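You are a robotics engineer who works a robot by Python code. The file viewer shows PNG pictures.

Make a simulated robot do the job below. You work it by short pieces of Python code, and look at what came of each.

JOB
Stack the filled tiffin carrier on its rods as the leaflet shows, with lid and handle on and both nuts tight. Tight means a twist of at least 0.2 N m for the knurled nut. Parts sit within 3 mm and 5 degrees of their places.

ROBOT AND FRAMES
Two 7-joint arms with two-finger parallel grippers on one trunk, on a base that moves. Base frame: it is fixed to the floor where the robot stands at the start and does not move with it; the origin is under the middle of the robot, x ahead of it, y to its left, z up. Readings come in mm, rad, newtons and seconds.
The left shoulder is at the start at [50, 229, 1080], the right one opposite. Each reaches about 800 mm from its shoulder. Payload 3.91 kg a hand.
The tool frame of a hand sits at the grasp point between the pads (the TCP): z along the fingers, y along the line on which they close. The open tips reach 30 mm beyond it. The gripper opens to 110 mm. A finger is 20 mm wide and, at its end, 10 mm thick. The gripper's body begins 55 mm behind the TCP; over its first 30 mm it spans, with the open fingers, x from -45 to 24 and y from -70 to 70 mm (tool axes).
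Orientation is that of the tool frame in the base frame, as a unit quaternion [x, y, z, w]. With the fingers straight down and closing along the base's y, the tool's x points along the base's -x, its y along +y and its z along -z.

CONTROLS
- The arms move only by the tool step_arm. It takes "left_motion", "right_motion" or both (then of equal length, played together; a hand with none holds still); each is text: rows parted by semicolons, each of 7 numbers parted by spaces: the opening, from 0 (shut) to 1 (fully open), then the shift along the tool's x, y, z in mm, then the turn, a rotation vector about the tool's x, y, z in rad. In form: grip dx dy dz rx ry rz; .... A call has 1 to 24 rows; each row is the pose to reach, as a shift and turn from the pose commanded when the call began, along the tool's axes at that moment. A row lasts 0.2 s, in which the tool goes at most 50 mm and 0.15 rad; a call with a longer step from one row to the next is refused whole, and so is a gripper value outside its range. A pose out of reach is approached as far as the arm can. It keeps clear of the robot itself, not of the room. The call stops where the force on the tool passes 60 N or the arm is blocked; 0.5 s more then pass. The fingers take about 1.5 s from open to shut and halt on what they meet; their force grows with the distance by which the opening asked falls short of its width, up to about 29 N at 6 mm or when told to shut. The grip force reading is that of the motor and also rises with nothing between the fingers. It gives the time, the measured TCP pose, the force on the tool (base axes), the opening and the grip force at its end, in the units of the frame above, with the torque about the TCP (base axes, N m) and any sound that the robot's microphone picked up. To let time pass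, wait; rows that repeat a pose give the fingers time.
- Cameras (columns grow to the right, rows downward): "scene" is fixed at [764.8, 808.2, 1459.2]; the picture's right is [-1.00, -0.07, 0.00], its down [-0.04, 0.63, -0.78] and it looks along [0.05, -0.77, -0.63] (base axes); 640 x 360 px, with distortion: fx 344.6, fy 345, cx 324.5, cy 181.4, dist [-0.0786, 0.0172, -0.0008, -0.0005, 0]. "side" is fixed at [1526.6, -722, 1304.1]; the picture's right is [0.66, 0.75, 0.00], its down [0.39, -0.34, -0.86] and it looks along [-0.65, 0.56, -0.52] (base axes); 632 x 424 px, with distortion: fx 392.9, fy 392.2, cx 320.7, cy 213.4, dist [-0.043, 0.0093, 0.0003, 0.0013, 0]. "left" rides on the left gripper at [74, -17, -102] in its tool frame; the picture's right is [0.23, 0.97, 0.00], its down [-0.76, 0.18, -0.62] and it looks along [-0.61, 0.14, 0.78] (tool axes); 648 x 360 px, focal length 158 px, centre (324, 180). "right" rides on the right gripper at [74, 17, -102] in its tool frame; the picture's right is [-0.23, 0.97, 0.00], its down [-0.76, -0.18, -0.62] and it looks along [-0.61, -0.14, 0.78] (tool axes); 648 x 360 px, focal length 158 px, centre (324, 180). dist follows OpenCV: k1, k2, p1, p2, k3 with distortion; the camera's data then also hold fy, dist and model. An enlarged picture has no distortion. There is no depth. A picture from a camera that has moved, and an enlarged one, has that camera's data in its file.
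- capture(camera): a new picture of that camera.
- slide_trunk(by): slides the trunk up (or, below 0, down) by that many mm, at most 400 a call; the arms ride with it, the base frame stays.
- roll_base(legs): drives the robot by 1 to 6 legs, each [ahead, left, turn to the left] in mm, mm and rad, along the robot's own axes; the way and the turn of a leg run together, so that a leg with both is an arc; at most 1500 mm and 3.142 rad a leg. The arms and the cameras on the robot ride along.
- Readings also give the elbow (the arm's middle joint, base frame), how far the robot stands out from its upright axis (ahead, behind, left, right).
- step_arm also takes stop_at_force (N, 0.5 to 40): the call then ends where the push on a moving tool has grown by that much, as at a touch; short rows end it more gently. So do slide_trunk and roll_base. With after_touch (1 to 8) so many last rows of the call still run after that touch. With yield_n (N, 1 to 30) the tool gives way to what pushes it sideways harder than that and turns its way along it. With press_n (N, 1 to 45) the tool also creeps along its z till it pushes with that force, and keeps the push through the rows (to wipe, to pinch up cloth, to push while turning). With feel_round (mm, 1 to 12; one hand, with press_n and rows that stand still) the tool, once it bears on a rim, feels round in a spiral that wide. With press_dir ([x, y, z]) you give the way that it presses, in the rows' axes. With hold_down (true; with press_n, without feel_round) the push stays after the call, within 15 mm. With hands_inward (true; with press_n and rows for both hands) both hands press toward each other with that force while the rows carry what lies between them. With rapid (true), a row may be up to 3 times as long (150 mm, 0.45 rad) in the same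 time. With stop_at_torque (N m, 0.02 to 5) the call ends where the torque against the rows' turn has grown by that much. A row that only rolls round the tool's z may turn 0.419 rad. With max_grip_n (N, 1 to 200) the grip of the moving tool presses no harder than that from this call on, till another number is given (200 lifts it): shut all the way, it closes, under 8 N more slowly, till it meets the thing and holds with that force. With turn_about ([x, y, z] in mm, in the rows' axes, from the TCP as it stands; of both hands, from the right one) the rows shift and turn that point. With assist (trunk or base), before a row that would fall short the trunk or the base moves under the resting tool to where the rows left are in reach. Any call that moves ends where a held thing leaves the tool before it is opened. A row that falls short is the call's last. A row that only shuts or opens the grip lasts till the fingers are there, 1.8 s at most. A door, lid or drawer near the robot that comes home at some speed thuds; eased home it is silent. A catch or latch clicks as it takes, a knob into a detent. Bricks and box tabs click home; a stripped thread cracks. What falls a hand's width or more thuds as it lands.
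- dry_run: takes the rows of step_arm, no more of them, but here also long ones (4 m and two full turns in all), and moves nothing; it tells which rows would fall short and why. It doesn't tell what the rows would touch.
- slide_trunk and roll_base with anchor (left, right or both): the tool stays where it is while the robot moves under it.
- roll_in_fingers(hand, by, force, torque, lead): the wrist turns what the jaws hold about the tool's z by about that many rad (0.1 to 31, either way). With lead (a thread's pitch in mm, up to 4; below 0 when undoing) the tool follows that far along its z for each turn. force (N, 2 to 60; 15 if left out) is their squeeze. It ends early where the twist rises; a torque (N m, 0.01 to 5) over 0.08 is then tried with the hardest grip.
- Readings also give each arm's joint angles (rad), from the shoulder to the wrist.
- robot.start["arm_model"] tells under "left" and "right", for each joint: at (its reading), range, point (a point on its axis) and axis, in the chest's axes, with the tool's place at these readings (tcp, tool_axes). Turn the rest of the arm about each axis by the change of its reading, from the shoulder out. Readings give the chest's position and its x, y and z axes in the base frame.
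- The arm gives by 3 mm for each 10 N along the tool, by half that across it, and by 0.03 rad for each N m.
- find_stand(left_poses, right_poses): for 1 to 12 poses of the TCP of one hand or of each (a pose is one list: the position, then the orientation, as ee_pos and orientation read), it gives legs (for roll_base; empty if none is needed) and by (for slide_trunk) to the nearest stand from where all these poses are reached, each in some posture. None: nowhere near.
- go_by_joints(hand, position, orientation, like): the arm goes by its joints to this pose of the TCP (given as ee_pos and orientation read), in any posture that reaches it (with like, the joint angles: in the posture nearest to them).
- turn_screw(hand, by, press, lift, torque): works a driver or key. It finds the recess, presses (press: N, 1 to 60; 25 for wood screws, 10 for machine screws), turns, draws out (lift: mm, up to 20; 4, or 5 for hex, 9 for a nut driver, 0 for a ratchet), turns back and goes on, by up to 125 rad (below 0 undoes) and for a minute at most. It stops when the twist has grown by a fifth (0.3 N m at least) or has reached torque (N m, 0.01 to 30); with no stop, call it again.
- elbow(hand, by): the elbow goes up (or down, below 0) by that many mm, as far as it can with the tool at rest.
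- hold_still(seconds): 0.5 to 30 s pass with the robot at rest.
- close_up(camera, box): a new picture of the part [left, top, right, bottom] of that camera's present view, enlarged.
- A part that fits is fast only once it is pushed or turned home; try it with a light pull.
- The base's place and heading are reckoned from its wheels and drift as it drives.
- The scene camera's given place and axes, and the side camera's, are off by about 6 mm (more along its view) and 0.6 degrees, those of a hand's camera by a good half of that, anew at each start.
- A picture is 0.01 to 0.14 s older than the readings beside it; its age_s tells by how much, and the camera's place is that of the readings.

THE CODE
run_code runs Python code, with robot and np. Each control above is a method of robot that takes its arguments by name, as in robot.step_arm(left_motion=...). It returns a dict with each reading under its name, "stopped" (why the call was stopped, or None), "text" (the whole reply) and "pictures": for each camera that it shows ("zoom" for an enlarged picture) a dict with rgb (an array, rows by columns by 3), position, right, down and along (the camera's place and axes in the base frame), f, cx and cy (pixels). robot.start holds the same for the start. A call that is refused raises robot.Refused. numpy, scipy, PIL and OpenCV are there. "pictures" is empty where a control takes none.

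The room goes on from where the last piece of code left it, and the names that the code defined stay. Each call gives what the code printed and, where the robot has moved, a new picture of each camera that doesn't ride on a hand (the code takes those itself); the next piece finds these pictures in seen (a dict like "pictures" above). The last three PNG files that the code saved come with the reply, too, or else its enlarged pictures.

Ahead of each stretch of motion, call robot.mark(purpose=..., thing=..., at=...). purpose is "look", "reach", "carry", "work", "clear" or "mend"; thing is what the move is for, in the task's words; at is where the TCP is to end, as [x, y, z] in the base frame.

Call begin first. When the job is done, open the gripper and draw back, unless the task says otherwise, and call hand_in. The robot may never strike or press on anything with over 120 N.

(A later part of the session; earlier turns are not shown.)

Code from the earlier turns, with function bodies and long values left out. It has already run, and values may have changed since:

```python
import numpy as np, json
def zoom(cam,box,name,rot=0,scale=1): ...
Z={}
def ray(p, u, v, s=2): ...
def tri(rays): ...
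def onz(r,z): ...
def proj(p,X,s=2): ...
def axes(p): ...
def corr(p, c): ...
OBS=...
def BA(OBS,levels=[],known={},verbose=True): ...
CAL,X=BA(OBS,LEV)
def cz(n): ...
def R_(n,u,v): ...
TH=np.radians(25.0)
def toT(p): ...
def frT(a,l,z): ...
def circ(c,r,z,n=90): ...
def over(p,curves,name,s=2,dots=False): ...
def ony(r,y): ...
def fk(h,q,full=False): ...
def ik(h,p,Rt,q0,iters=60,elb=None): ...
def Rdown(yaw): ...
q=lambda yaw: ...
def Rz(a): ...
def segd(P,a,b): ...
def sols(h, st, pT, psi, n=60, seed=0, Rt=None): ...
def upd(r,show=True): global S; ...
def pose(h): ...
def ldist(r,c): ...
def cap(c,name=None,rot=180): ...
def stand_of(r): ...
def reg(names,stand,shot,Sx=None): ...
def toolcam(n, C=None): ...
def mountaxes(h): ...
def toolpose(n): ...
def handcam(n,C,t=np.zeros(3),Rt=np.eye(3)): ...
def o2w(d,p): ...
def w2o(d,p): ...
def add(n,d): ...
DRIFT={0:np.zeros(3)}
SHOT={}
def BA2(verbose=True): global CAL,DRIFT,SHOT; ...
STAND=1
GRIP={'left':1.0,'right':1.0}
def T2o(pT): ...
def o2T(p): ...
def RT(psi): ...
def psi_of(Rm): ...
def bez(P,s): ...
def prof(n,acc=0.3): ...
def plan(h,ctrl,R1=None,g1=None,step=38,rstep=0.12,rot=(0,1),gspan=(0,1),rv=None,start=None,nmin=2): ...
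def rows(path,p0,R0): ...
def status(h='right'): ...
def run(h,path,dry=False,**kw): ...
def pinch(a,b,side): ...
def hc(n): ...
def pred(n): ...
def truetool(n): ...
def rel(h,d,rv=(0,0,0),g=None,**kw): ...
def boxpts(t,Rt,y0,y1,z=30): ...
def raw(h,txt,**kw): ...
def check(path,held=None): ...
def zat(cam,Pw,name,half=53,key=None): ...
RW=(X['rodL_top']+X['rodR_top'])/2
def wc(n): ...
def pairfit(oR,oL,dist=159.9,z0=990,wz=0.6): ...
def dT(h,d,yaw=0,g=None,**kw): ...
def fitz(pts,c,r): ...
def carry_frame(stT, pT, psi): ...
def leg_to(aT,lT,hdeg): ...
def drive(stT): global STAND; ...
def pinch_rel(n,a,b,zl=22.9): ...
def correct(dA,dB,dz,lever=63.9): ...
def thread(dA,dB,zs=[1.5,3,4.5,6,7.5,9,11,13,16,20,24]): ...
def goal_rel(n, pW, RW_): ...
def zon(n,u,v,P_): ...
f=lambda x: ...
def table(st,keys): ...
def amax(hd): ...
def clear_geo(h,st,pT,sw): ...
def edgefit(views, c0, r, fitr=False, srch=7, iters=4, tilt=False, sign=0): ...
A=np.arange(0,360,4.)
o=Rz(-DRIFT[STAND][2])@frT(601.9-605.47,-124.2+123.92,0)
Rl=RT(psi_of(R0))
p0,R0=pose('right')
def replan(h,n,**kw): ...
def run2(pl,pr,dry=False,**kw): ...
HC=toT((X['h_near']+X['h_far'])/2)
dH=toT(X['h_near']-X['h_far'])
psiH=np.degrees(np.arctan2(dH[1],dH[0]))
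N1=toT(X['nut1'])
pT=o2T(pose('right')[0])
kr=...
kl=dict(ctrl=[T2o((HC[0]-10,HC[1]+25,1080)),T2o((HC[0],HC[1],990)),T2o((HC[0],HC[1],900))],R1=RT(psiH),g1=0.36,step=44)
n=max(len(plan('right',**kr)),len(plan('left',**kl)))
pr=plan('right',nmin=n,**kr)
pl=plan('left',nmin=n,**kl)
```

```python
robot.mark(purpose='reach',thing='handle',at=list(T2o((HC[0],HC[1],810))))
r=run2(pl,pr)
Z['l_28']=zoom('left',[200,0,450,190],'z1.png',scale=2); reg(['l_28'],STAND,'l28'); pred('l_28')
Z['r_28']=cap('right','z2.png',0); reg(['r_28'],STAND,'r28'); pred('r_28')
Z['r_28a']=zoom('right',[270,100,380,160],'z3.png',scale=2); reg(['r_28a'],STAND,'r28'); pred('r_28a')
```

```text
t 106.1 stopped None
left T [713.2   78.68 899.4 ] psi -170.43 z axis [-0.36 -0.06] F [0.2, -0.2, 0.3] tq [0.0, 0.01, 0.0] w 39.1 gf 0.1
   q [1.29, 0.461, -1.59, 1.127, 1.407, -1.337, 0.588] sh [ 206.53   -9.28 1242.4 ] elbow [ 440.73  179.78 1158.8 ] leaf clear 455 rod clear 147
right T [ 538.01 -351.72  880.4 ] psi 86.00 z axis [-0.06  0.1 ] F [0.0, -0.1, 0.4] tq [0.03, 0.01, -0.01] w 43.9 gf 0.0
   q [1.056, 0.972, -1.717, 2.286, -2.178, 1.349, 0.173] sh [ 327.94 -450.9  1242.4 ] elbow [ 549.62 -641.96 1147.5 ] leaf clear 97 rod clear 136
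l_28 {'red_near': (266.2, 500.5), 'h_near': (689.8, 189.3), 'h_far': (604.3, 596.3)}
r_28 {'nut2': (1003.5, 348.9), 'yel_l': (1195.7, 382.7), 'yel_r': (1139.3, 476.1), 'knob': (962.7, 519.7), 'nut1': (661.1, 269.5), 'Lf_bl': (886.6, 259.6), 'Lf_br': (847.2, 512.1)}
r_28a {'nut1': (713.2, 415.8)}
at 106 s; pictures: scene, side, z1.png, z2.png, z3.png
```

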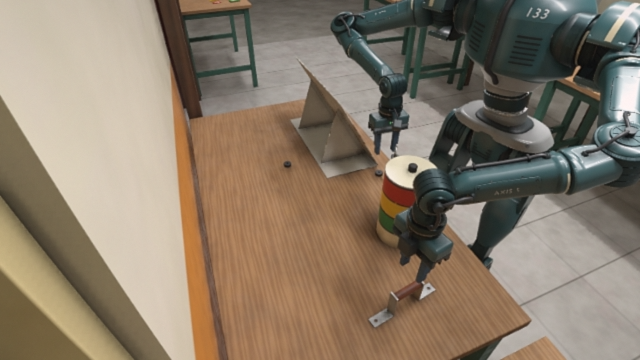

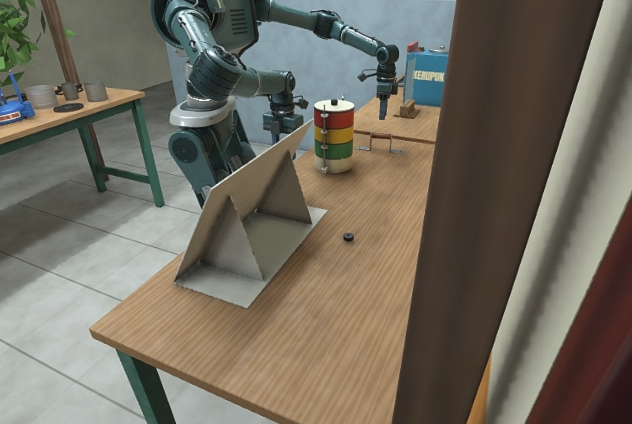

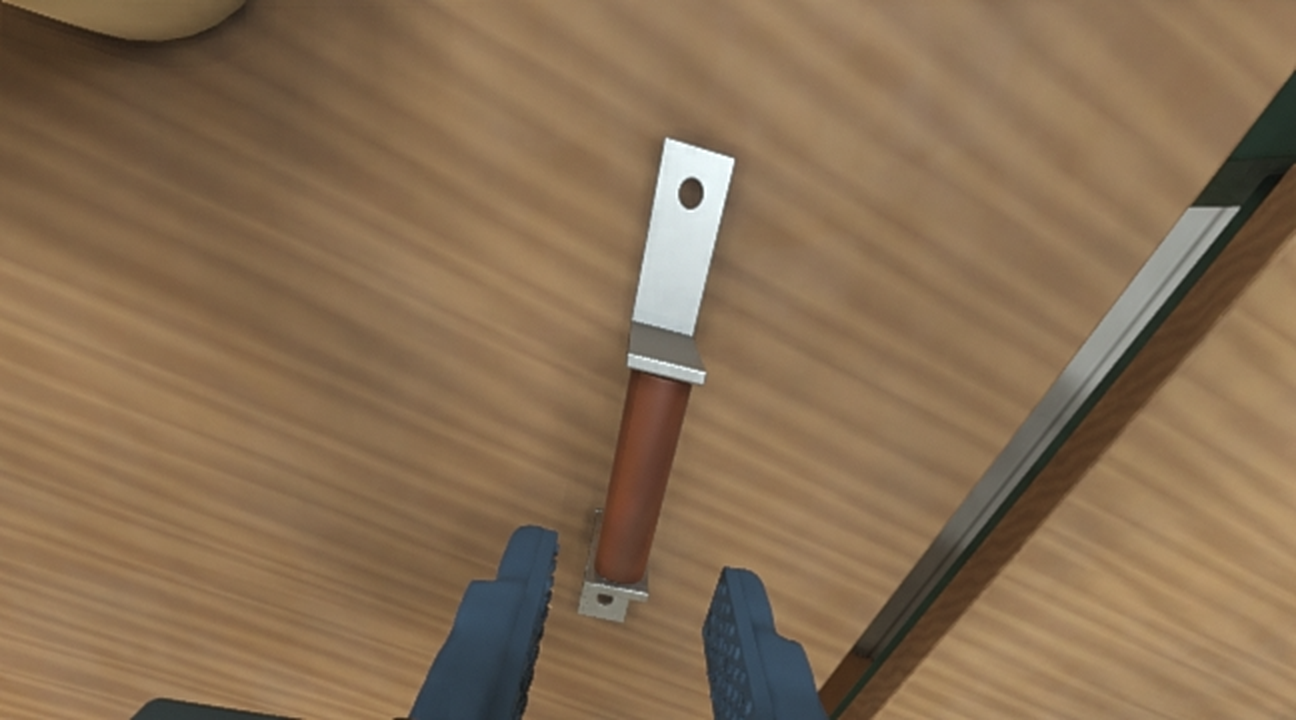

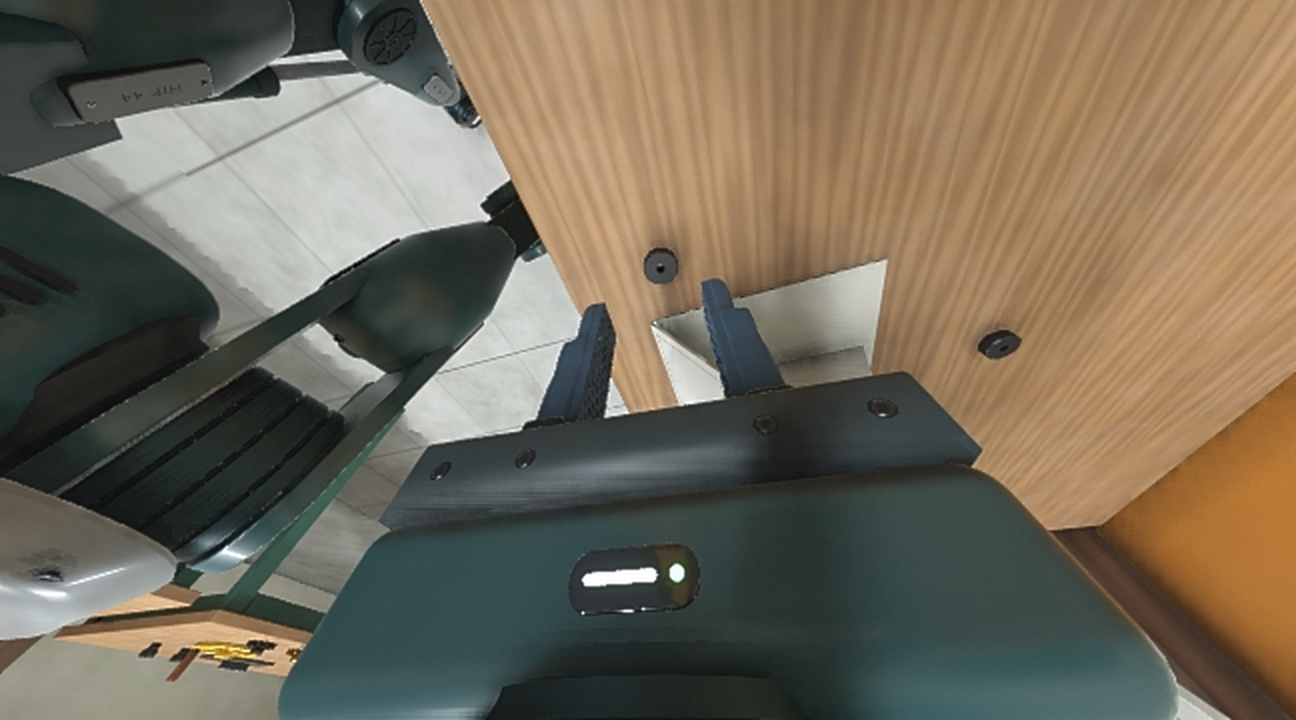

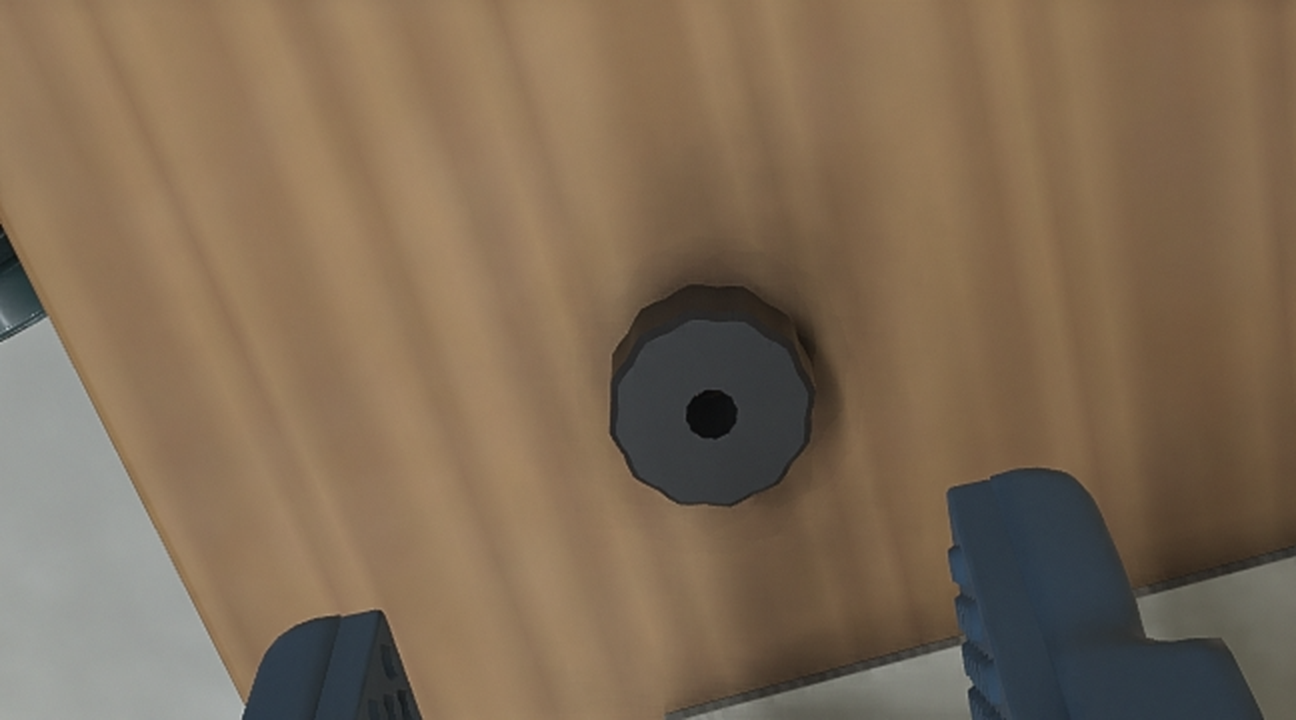

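```python
add('l_28',{'h_near':(691,193),'h_far':(605,598)})
add('r_28a',{'nut1':(712,414)}); add('r_28',{'nut2':(1002,348),'Lf_bl':(887,259)})
BA2(False); print(DRIFT[STAND],SHOT['l28'],SHOT['r28'])
HCw=(X['h_near']+X['h_far'])/2; dH=toT(X['h_near']-X['h_far']); psiH=np.degrees(np.arctan2(dH[1],dH[0]))
pg,Rg=goal_rel('l_28',np.array([HCw[0],HCw[1],811]),Rdown(np.radians(psiH)+TH)); print(pg-pose('left')[0])
r=run('left',plan('left',[pg],Rg,step=26))
Z['s_29']=zoom('scene',[352,255,462,330],'z2.png',scale=2)
Z['l_29']=zoom('left',[200,0,450,210],'z1.png',scale=2); reg(['l_29'],STAND,'l29'); pred('l_29')
```

```text
[-7.82  4.65  0.02] [-0.17 -0.44 -0.04 -0.    0.    0.  ] [ 0.06  0.07  0.15 -0.   -0.    0.  ]
[ -0.65   0.5  -88.87]
t 107.5 stopped None
["left joints allow a turn about the tool's z of: [3.491, -2.443]"]
left T [712.4   79.73 810.3 ] psi -170.30 z axis [0.24 0.08] F [-0.1, 0.3, -0.4] tq [0.01, 0.02, 0.01] w 39.1 gf 0.1
   q [1.138, 0.354, -1.593, 0.895, 1.346, -1.182, 0.492] sh [ 206.45   -9.61 1242.4 ] elbow [ 441.85  148.71 1116.3 ] leaf clear 448 rod clear 104
l_29 {'red_near': (141.2, 574.5), 'h_near': (706.5, 158.7), 'h_far': (596.0, 644.9)}
at 108 s; pictures: scene, side, z2.png, z1.png
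```

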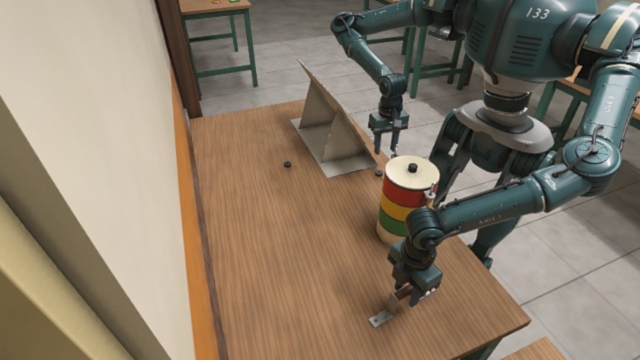

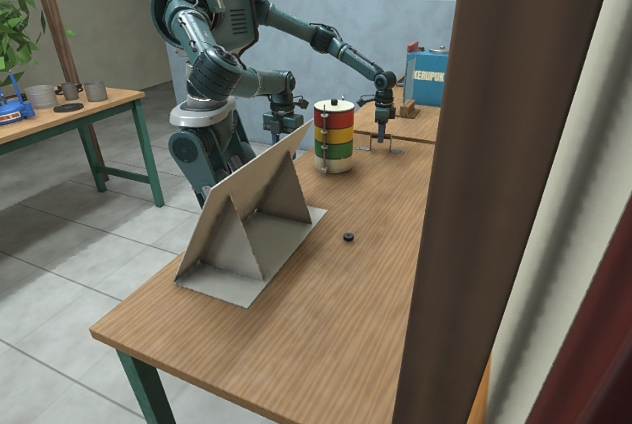

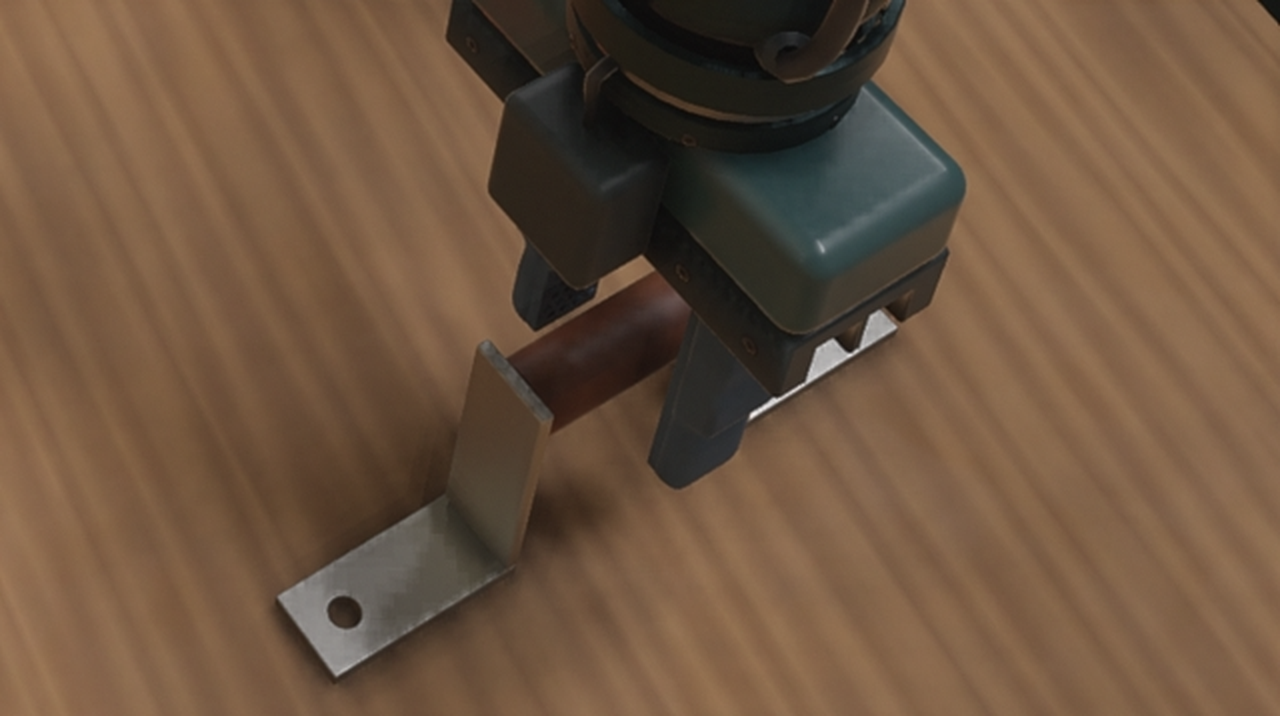

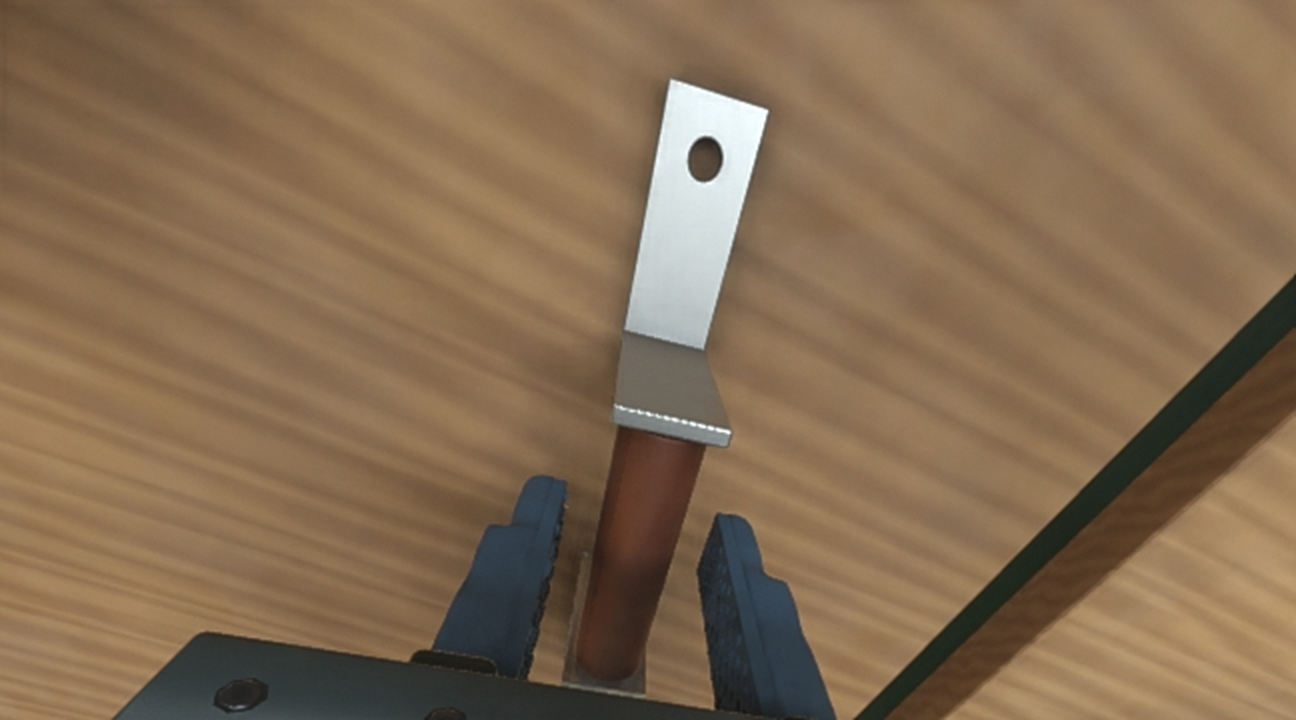

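```python
add('l_29',{'h_near':(705,159)}); add('s_29',{'h_far':(345,612)}); BA2(False)
t,Rt=truetool('l_29'); print(Rt.T@(X['h_near']-t),Rt.T@(X['h_far']-t))
r=raw('left','0 0 0 0 0 0 0')
Z['l_30']=zoom('left',[200,0,450,210],'z1.png',scale=2); reg(['l_30'],STAND,'l30')
RC=toT((X['rodL_top']+X['rodR_top'])/2); dR=toT(X['rodL_top']-X['rodR_top']); psiR=np.degrees(np.arctan2(dR[1],dR[0]))
pT=o2T(pose('left')[0])
HAN=np.array([[x,y,74] for x in np.r_[-92:-36:7,36:93:7] for y in(-12,12)])
path=plan('left',[T2o((pT[0],pT[1],1040)),T2o((pT[0]-10,pT[1]-20,1150)),T2o((RC[0]+5,RC[1]+10,1150)),T2o((RC[0],RC[1],1120)),T2o((RC[0],RC[1],1058))],RT(psiR),step=36,rot=(0.12,0.85))
check(path,HAN); run('left',path,dry=True)
```

```text
[80.48 -0.6  69.18] [-79.36  -0.85  69.96]
t 108.3 stopped None
["left joints allow a turn about the tool's z of: [3.491, -2.443]"]
left T [712.36  79.58 810.3 ] psi -170.30 z axis [0.24 0.08] F [-0.7, 1.3, -0.3] tq [-0.02, 0.0, 0.0] w 18.8 gf 28.7
   q [1.138, 0.354, -1.593, 0.897, 1.344, -1.182, 0.492] sh [ 206.4    -9.56 1242.4 ] elbow [ 441.8   148.77 1116.3 ] leaf clear 448 rod clear 104
[[ 712   80  812  431  108  482  101  738]
 [ 712   80  818  431  108  481  100  743]
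 [ 712   80  826  430  108  481   99  752]
 [ 712   79  837  430  108  480   99  763]
 [ 712   79  851  429  108  478   99  776]
 [ 712   79  867  427  108  477   98  792]
 [ 712   78  884  426  105  478  100  810]
 [ 711   77  903  426  101  481  104  829]
 [ 710   76  923  426   96  485  109  848]
 [ 709   74  943  426   93  490  115  868]
 [ 708   71  962  421   94  488  120  888]
 [ 706   67  982  416   99  475  124  908]
 [ 703   62 1001  413  108  457  125  927]
 [ 700   56 1020  410  105  438  124  946]
 [ 696   49 1038  407  101  418  119  964]
 [ 691   40 1056  405  100  398  114  981]
 [ 685   29 1071  404  100  378  108  997]
 [ 678   17 1086  402  101  358   99 1012]
 [ 671    3 1098  400  104  338   92 1024]
 [ 663  -12 1108  394  108  320   89 1034]
 [ 654  -29 1116  384  112  302   87 1042]
 [ 645  -46 1121  373  115  286   82 1047]
 [ 635  -63 1123  360  118  270   78 1049]
 [ 626  -80 1122  343  119  253   74 1048]
 [ 617  -96 1117  325  119  238   69 1043]
 [ 610 -110 1109  310  117  225   60 1035]
 [ 605 -118 1096  300  112  216   48 1022]
 [ 603 -122 1084  292  105  211   36 1010]
 [ 602 -124 1073  286   98  209   27  999]
 [ 602 -124 1065  282   93  208   20  991]
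 [ 602 -124 1060  280   90  207   16  986]
 [ 602 -124 1058  279   89  207   15  984]]
32 rows; every row is in reach
at 108 s; pictures: scene, side, z1.png
```

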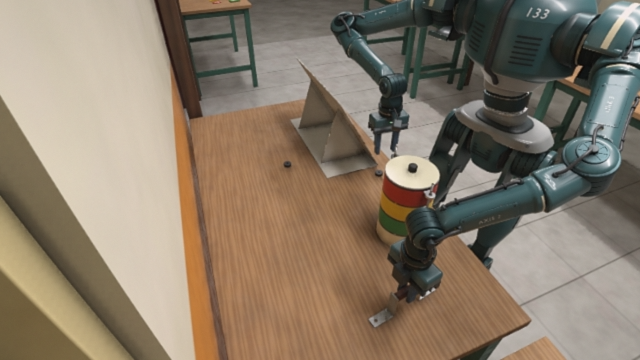

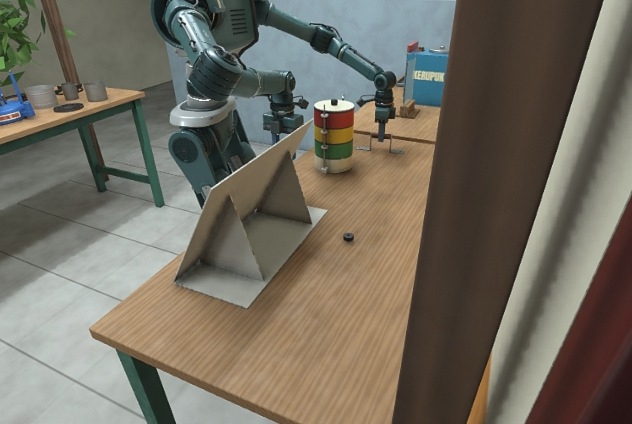

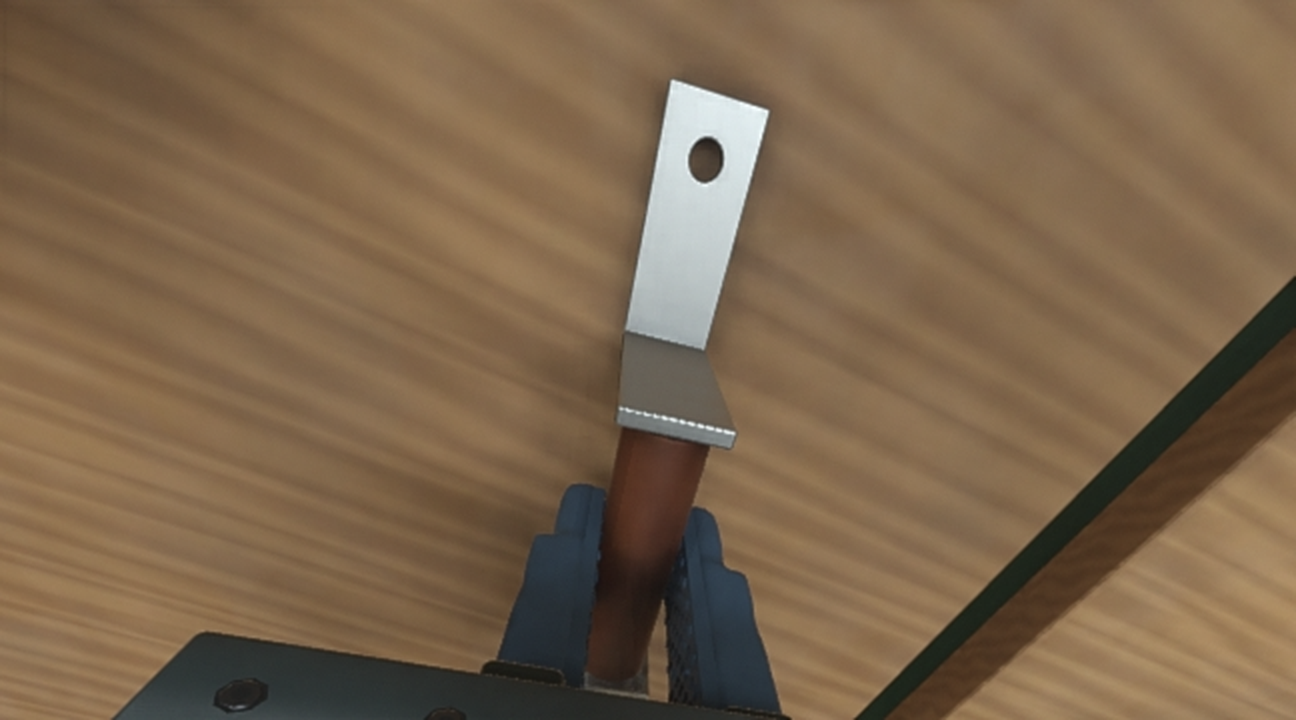

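```python
path=plan('left',[T2o((pT[0],pT[1],1040)),T2o((pT[0]-10,pT[1]-20,1150)),T2o((RC[0]+5,RC[1]+10,1150)),T2o((RC[0],RC[1],1120)),T2o((RC[0],RC[1],1057))],RT(psiR),step=36,rstep=0.145,rot=(0.04,0.9)); print(len(path))
robot.mark(purpose='carry',thing='handle',at=list(T2o((RC[0],RC[1],1028))))
r=run('left',path)
Z['s_31']=zat('scene',RW+[0,0,15],'z1.png',56); Z['d_31']=zat('side',RW+[0,0,15],'z2.png',40)
Z['l_31']=zoom('left',[260,10,420,100],'z3.png',scale=2); reg(['l_31'],STAND,'l31')
pred('s_31');pred('d_31');pred('l_31')
```

```text
23
t 113.3 stopped None
["left joints allow a turn about the tool's z of: [2.618, -3.316]"]
left T [ 602.33 -122.19 1058.7 ] psi 89.75 z axis [-0.13 -0.22] F [-0.3, 0.1, -1.0] tq [0.0, -0.01, -0.01] w 18.8 gf 29.3
   q [1.532, 0.33, -1.513, 1.798, 1.546, -1.62, -0.377] sh [ 206.23   -8.72 1243.59] elbow [ 472.74  150.55 1234.7 ] leaf clear 339 rod clear 220
s_31 {'rodR_top': (422.1, 222.2), 'rodL_top': (838.1, 643.6), 'nut1': (225.0, 511.1)}
d_31 {'rodR_top': (481.1, 601.3), 'rodL_top': (776.8, 409.7)}
l_31 {'rodL_top': (653.1, 307.1), 'red_near': (1266.0, 520.5), 'blockL': (582.3, 330.8)}
at 113 s; pictures: scene, side, z1.png, z2.png, z3.png
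```

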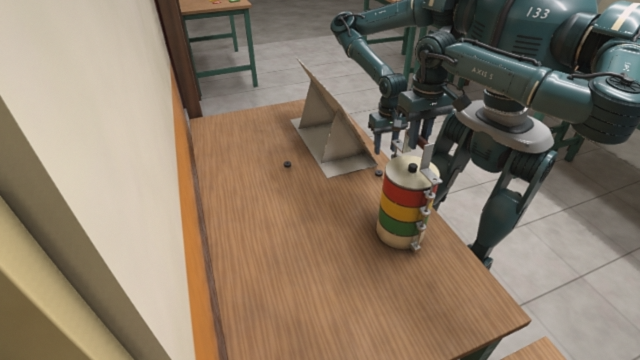

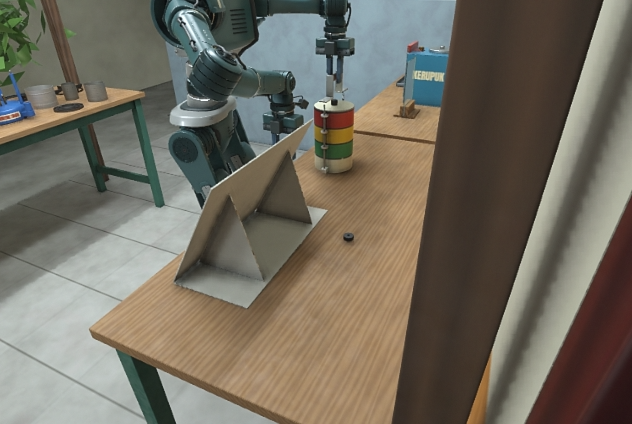

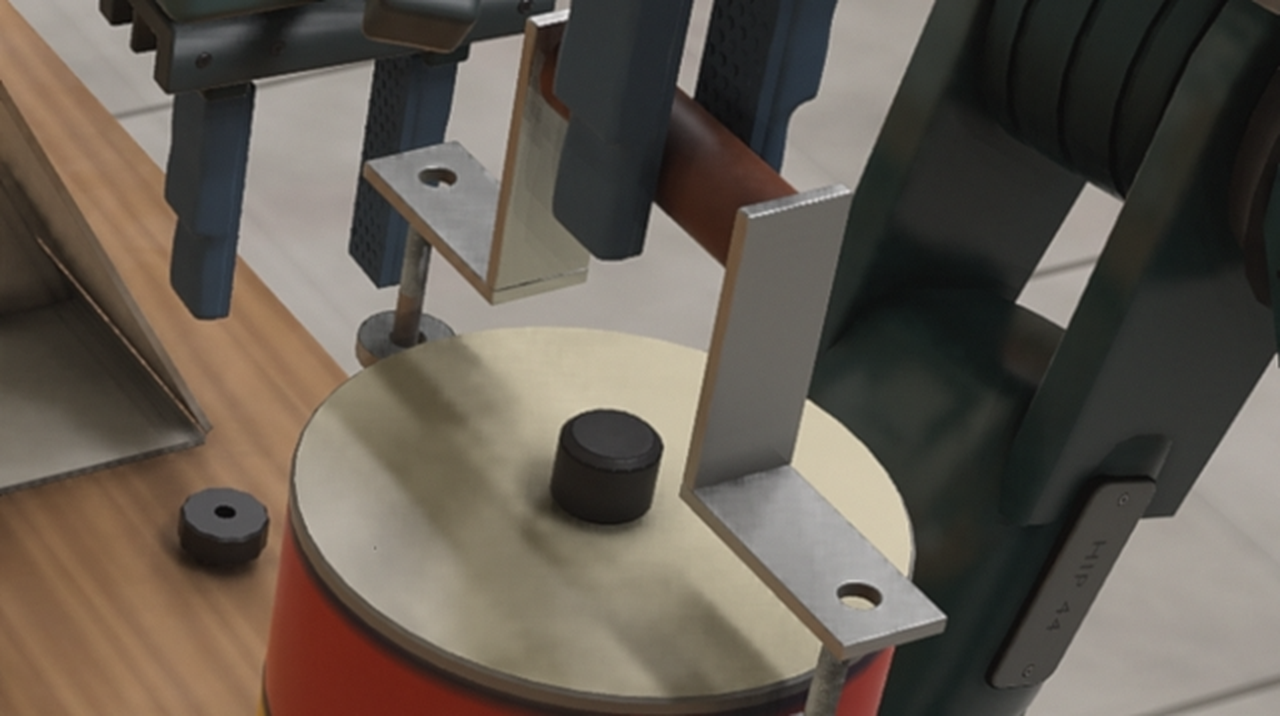

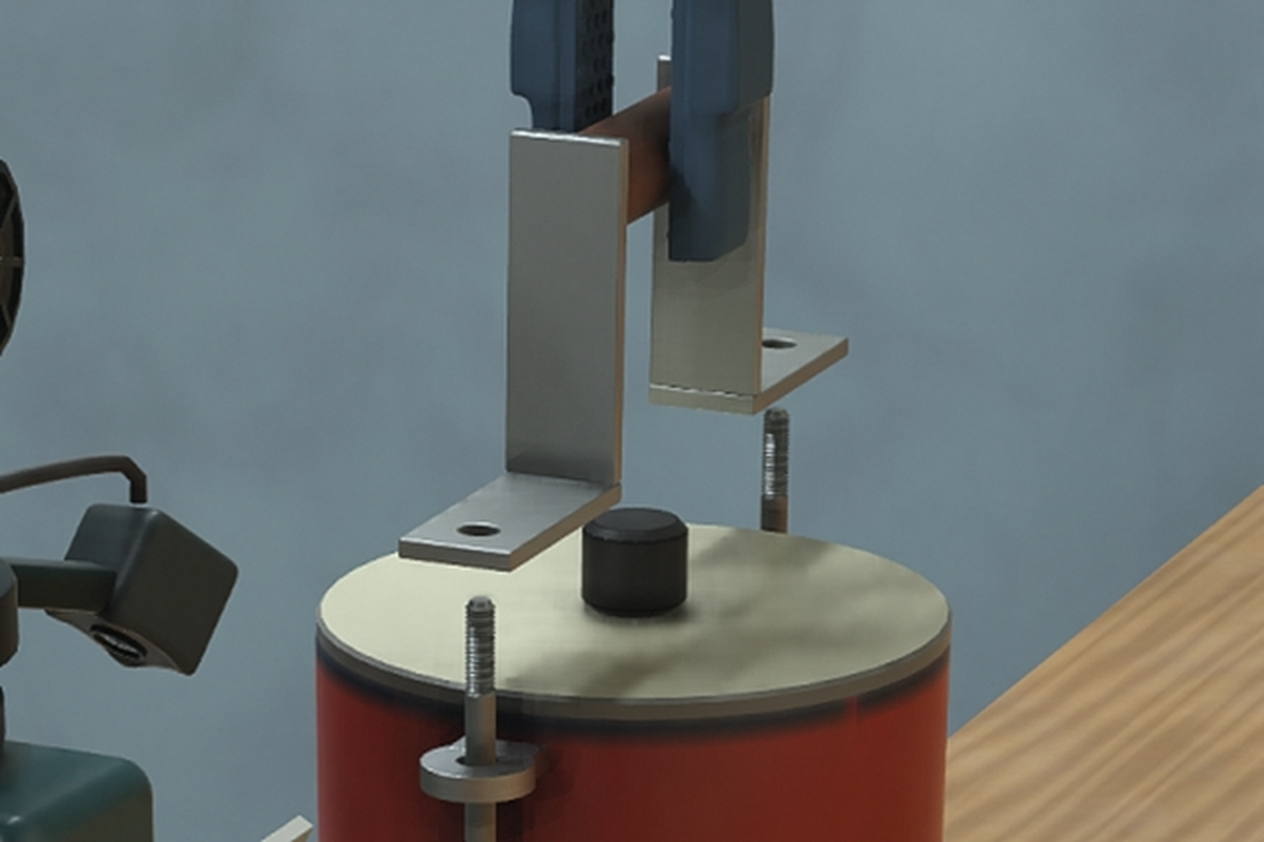

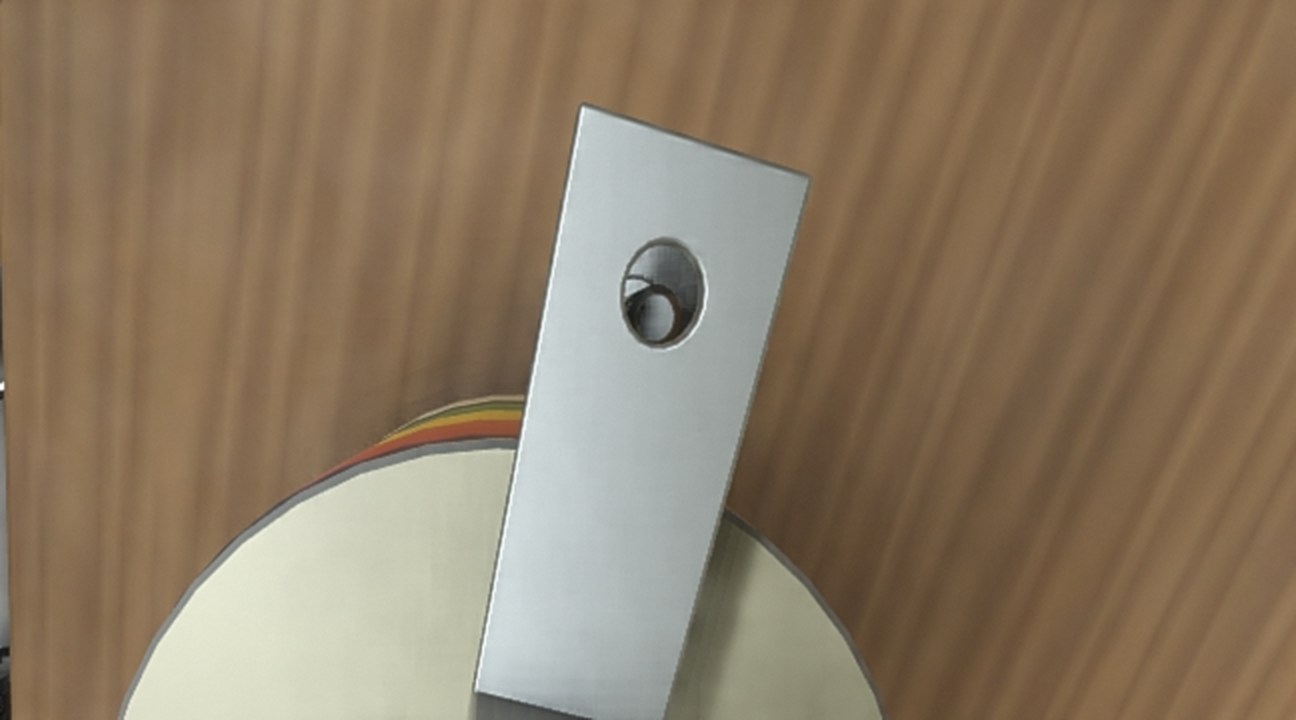

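```python
add('l_31',{'rodL_top':(657,316)}); BA2(False)
dA,dB=pairfit([('s_31',438,177),('d_31',480,529)],[('s_31',859,596),('d_31',777,343),('l_31',663,293)])
m=(dA+dB)/2; yaw=-(dA[0]-dB[0])/160
r=run('left',dT('left',(-m[0],-m[1],-(min(dA[2],dB[2])-8)),yaw,step=3))
Z['s_32']=zat('scene',RW+[0,0,15],'z1.png',56); Z['d_32']=zat('side',RW+[0,0,15],'z2.png',40)
Z['l_32']=zoom('left',[260,10,420,100],'z3.png',scale=2); reg(['l_32'],STAND,'l32')
```

```text
R [-0.98  1.83 13.3 ] L [-0.74  1.7  13.38] res [-0.  -1.1  0.1  0.8  1.  -0.9  0.8  1.   0.6 -0.6 -0.4 -0.3]
t 114.0 stopped None
["left joints allow a turn about the tool's z of: [2.618, -3.316]"]
left T [ 601.79 -124.13 1051.9 ] psi 89.66 z axis [-0.19 -0.12] F [0.3, 0.1, -1.3] tq [0.01, 0.03, 0.03] w 18.8 gf 28.5
   q [1.522, 0.325, -1.522, 1.791, 1.536, -1.613, -0.38] sh [ 206.07   -8.57 1243.59] elbow [ 472.36  146.77 1230.4 ] leaf clear 333 rod clear 214
at 114 s; pictures: scene, side, z1.png, z2.png, z3.png
```

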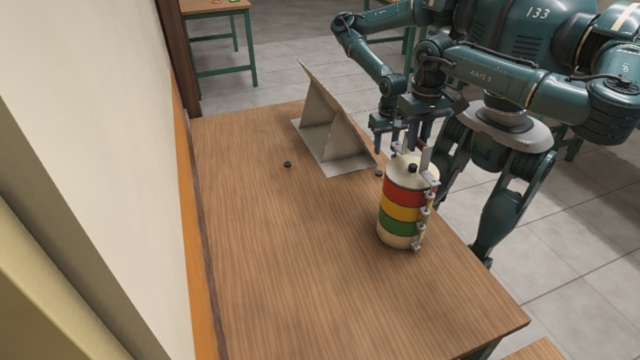

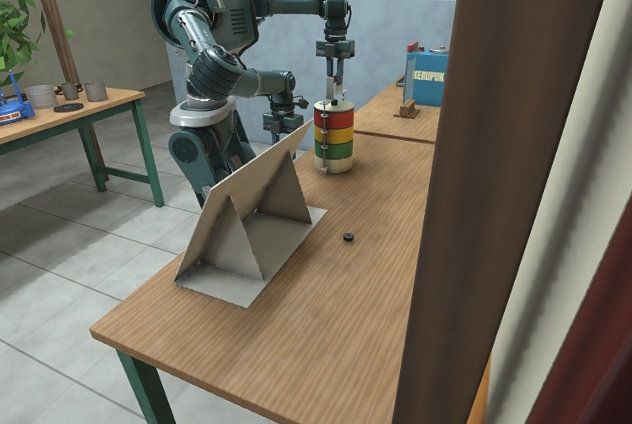

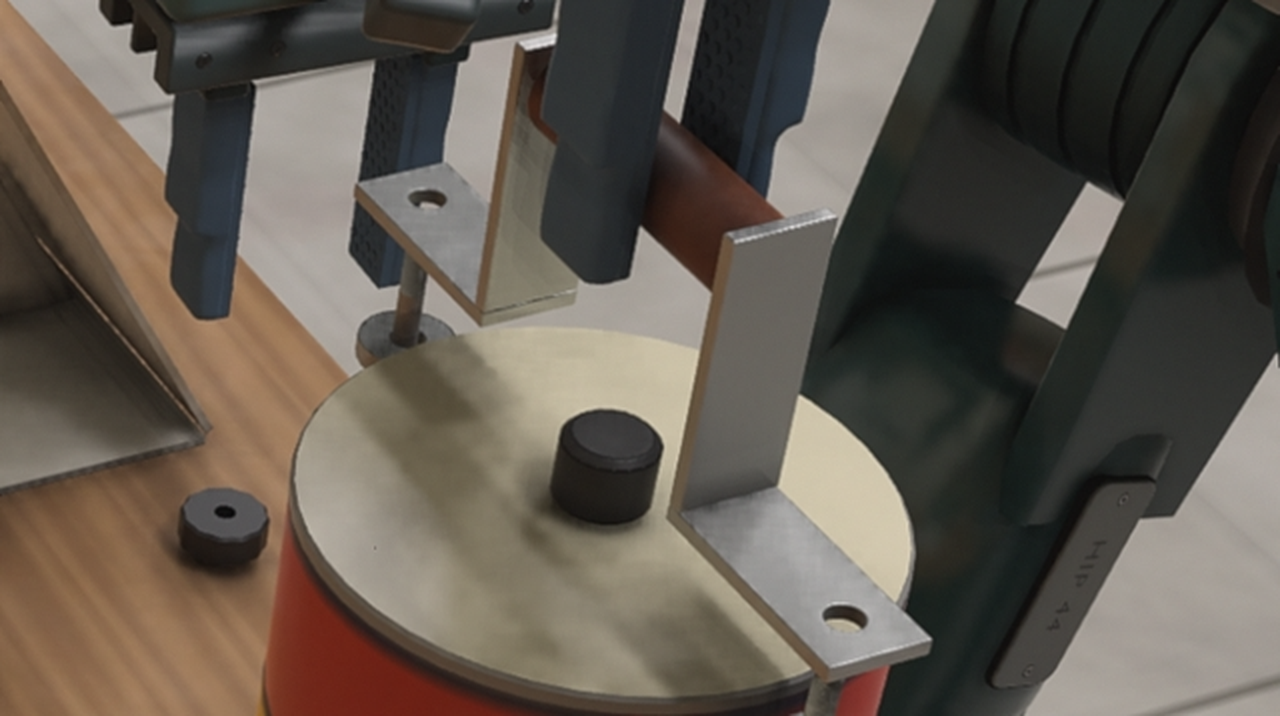

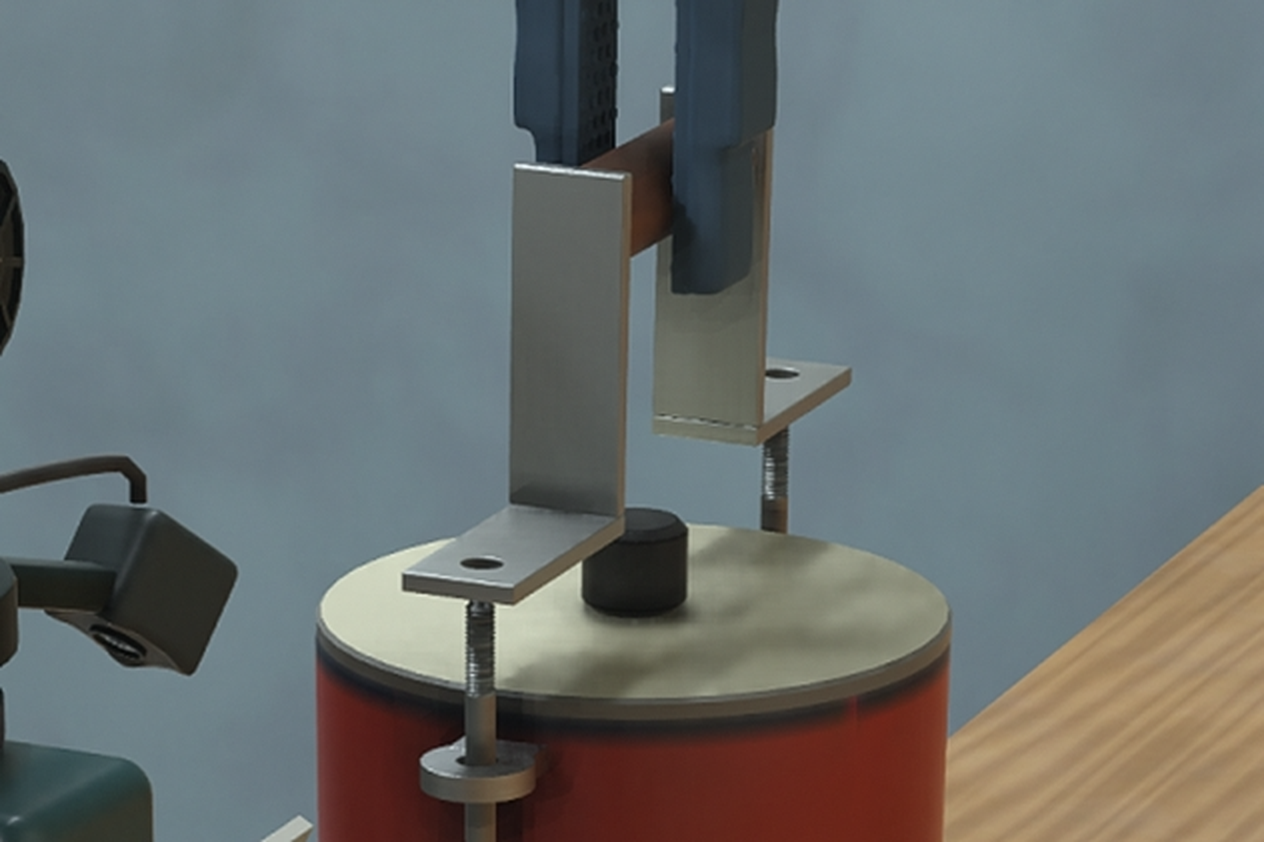

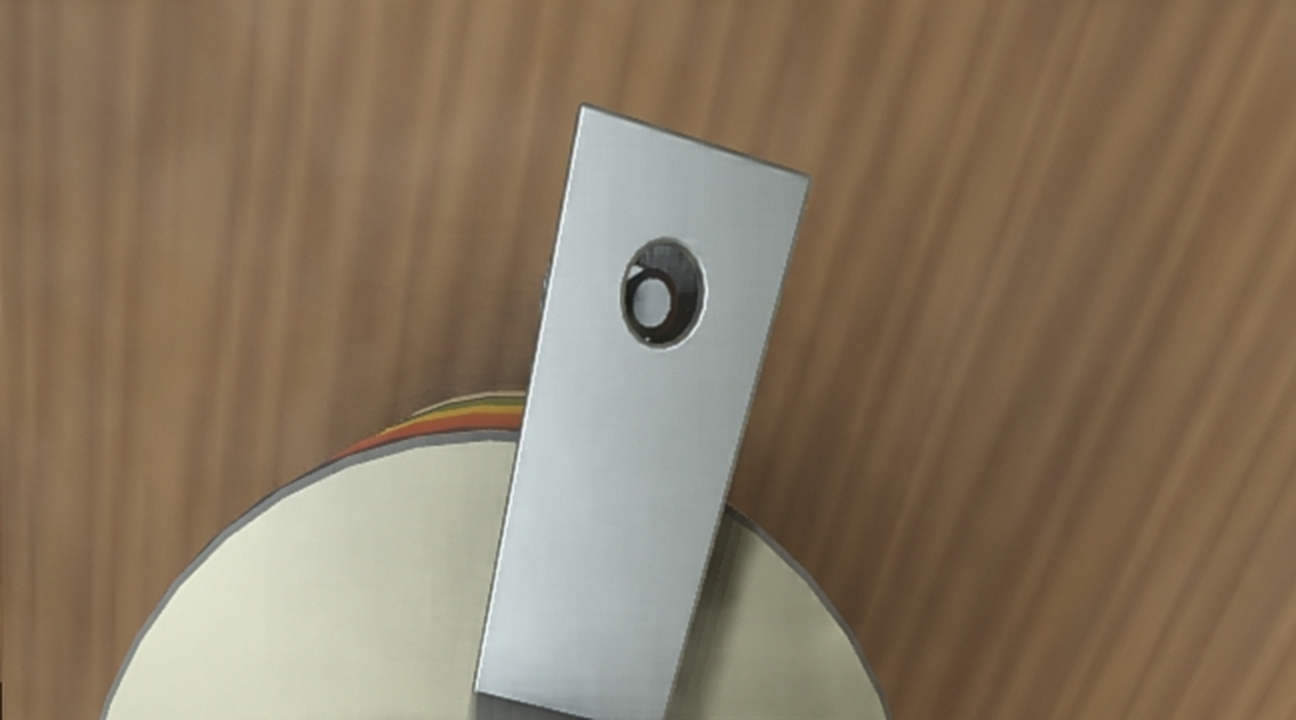

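```python
add('l_32',{'rodL_top':(653,302)}); BA2(False)
dA,dB=pairfit([('s_32',427,199),('d_32',482,563)],[('s_32',845,618),('d_32',780,372),('l_32',663,293)])
m=(dA+dB)/2
assert np.abs(dA[:2]).max()<1 and np.abs(dB[:2]).max()<1
p0,R0=pose('left'); o=Rz(-DRIFT[STAND][2])@frT(-m[0],-m[1],0)
r=run('left',[(p0+o+np.array([0,0,-z]),R0,0) for z in [1.5,3,4.5,6,8,11,14,17,19.5,21.5,23,24.5,26,27.5,29]],stop_at_force=3.5)
Z['s_33']=zat('scene',RW+[0,0,5],'z1.png',60); Z['d_33']=zat('side',RW+[0,0,5],'z2.png',40)
Z['l_33']=zoom('left',[260,10,420,100],'z3.png',scale=2); reg(['l_33'],STAND,'l33')
```

```text
R [0.07 0.81 7.09] L [0.44 0.73 7.52] res [ 0.7 -1.2  0.9  0.7  0.9 -1.1  0.7  1.4  0.5 -0.3 -0.  -0.9]
t 117.5 stopped stopped in row 15 (left hand): the force on the tool changed by as much as was asked; the commanded pose now lies on the row's line, as far along as the tool got
["left joints allow a turn about the tool's z of: [2.618, -3.491]", "stopped in row 15 (left hand): the force on the tool changed by as much as was asked; the commanded pose now lies on the row's line, as far along as the tool got"]
left T [ 602.38 -125.62 1026.9 ] psi 89.75 z axis [-0.07 -0.32] F [0.0, 0.8, 0.2] tq [-0.08, -0.03, -0.02] w 18.8 gf 29.2
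   q [1.478, 0.323, -1.552, 1.787, 1.485, -1.576, -0.38] sh [ 206.02   -8.52 1243.61] elbow [ 474.05  148.22 1216.8 ] leaf clear 317 rod clear 192
at 118 s; pictures: scene, side, z1.png, z2.png, z3.png
```

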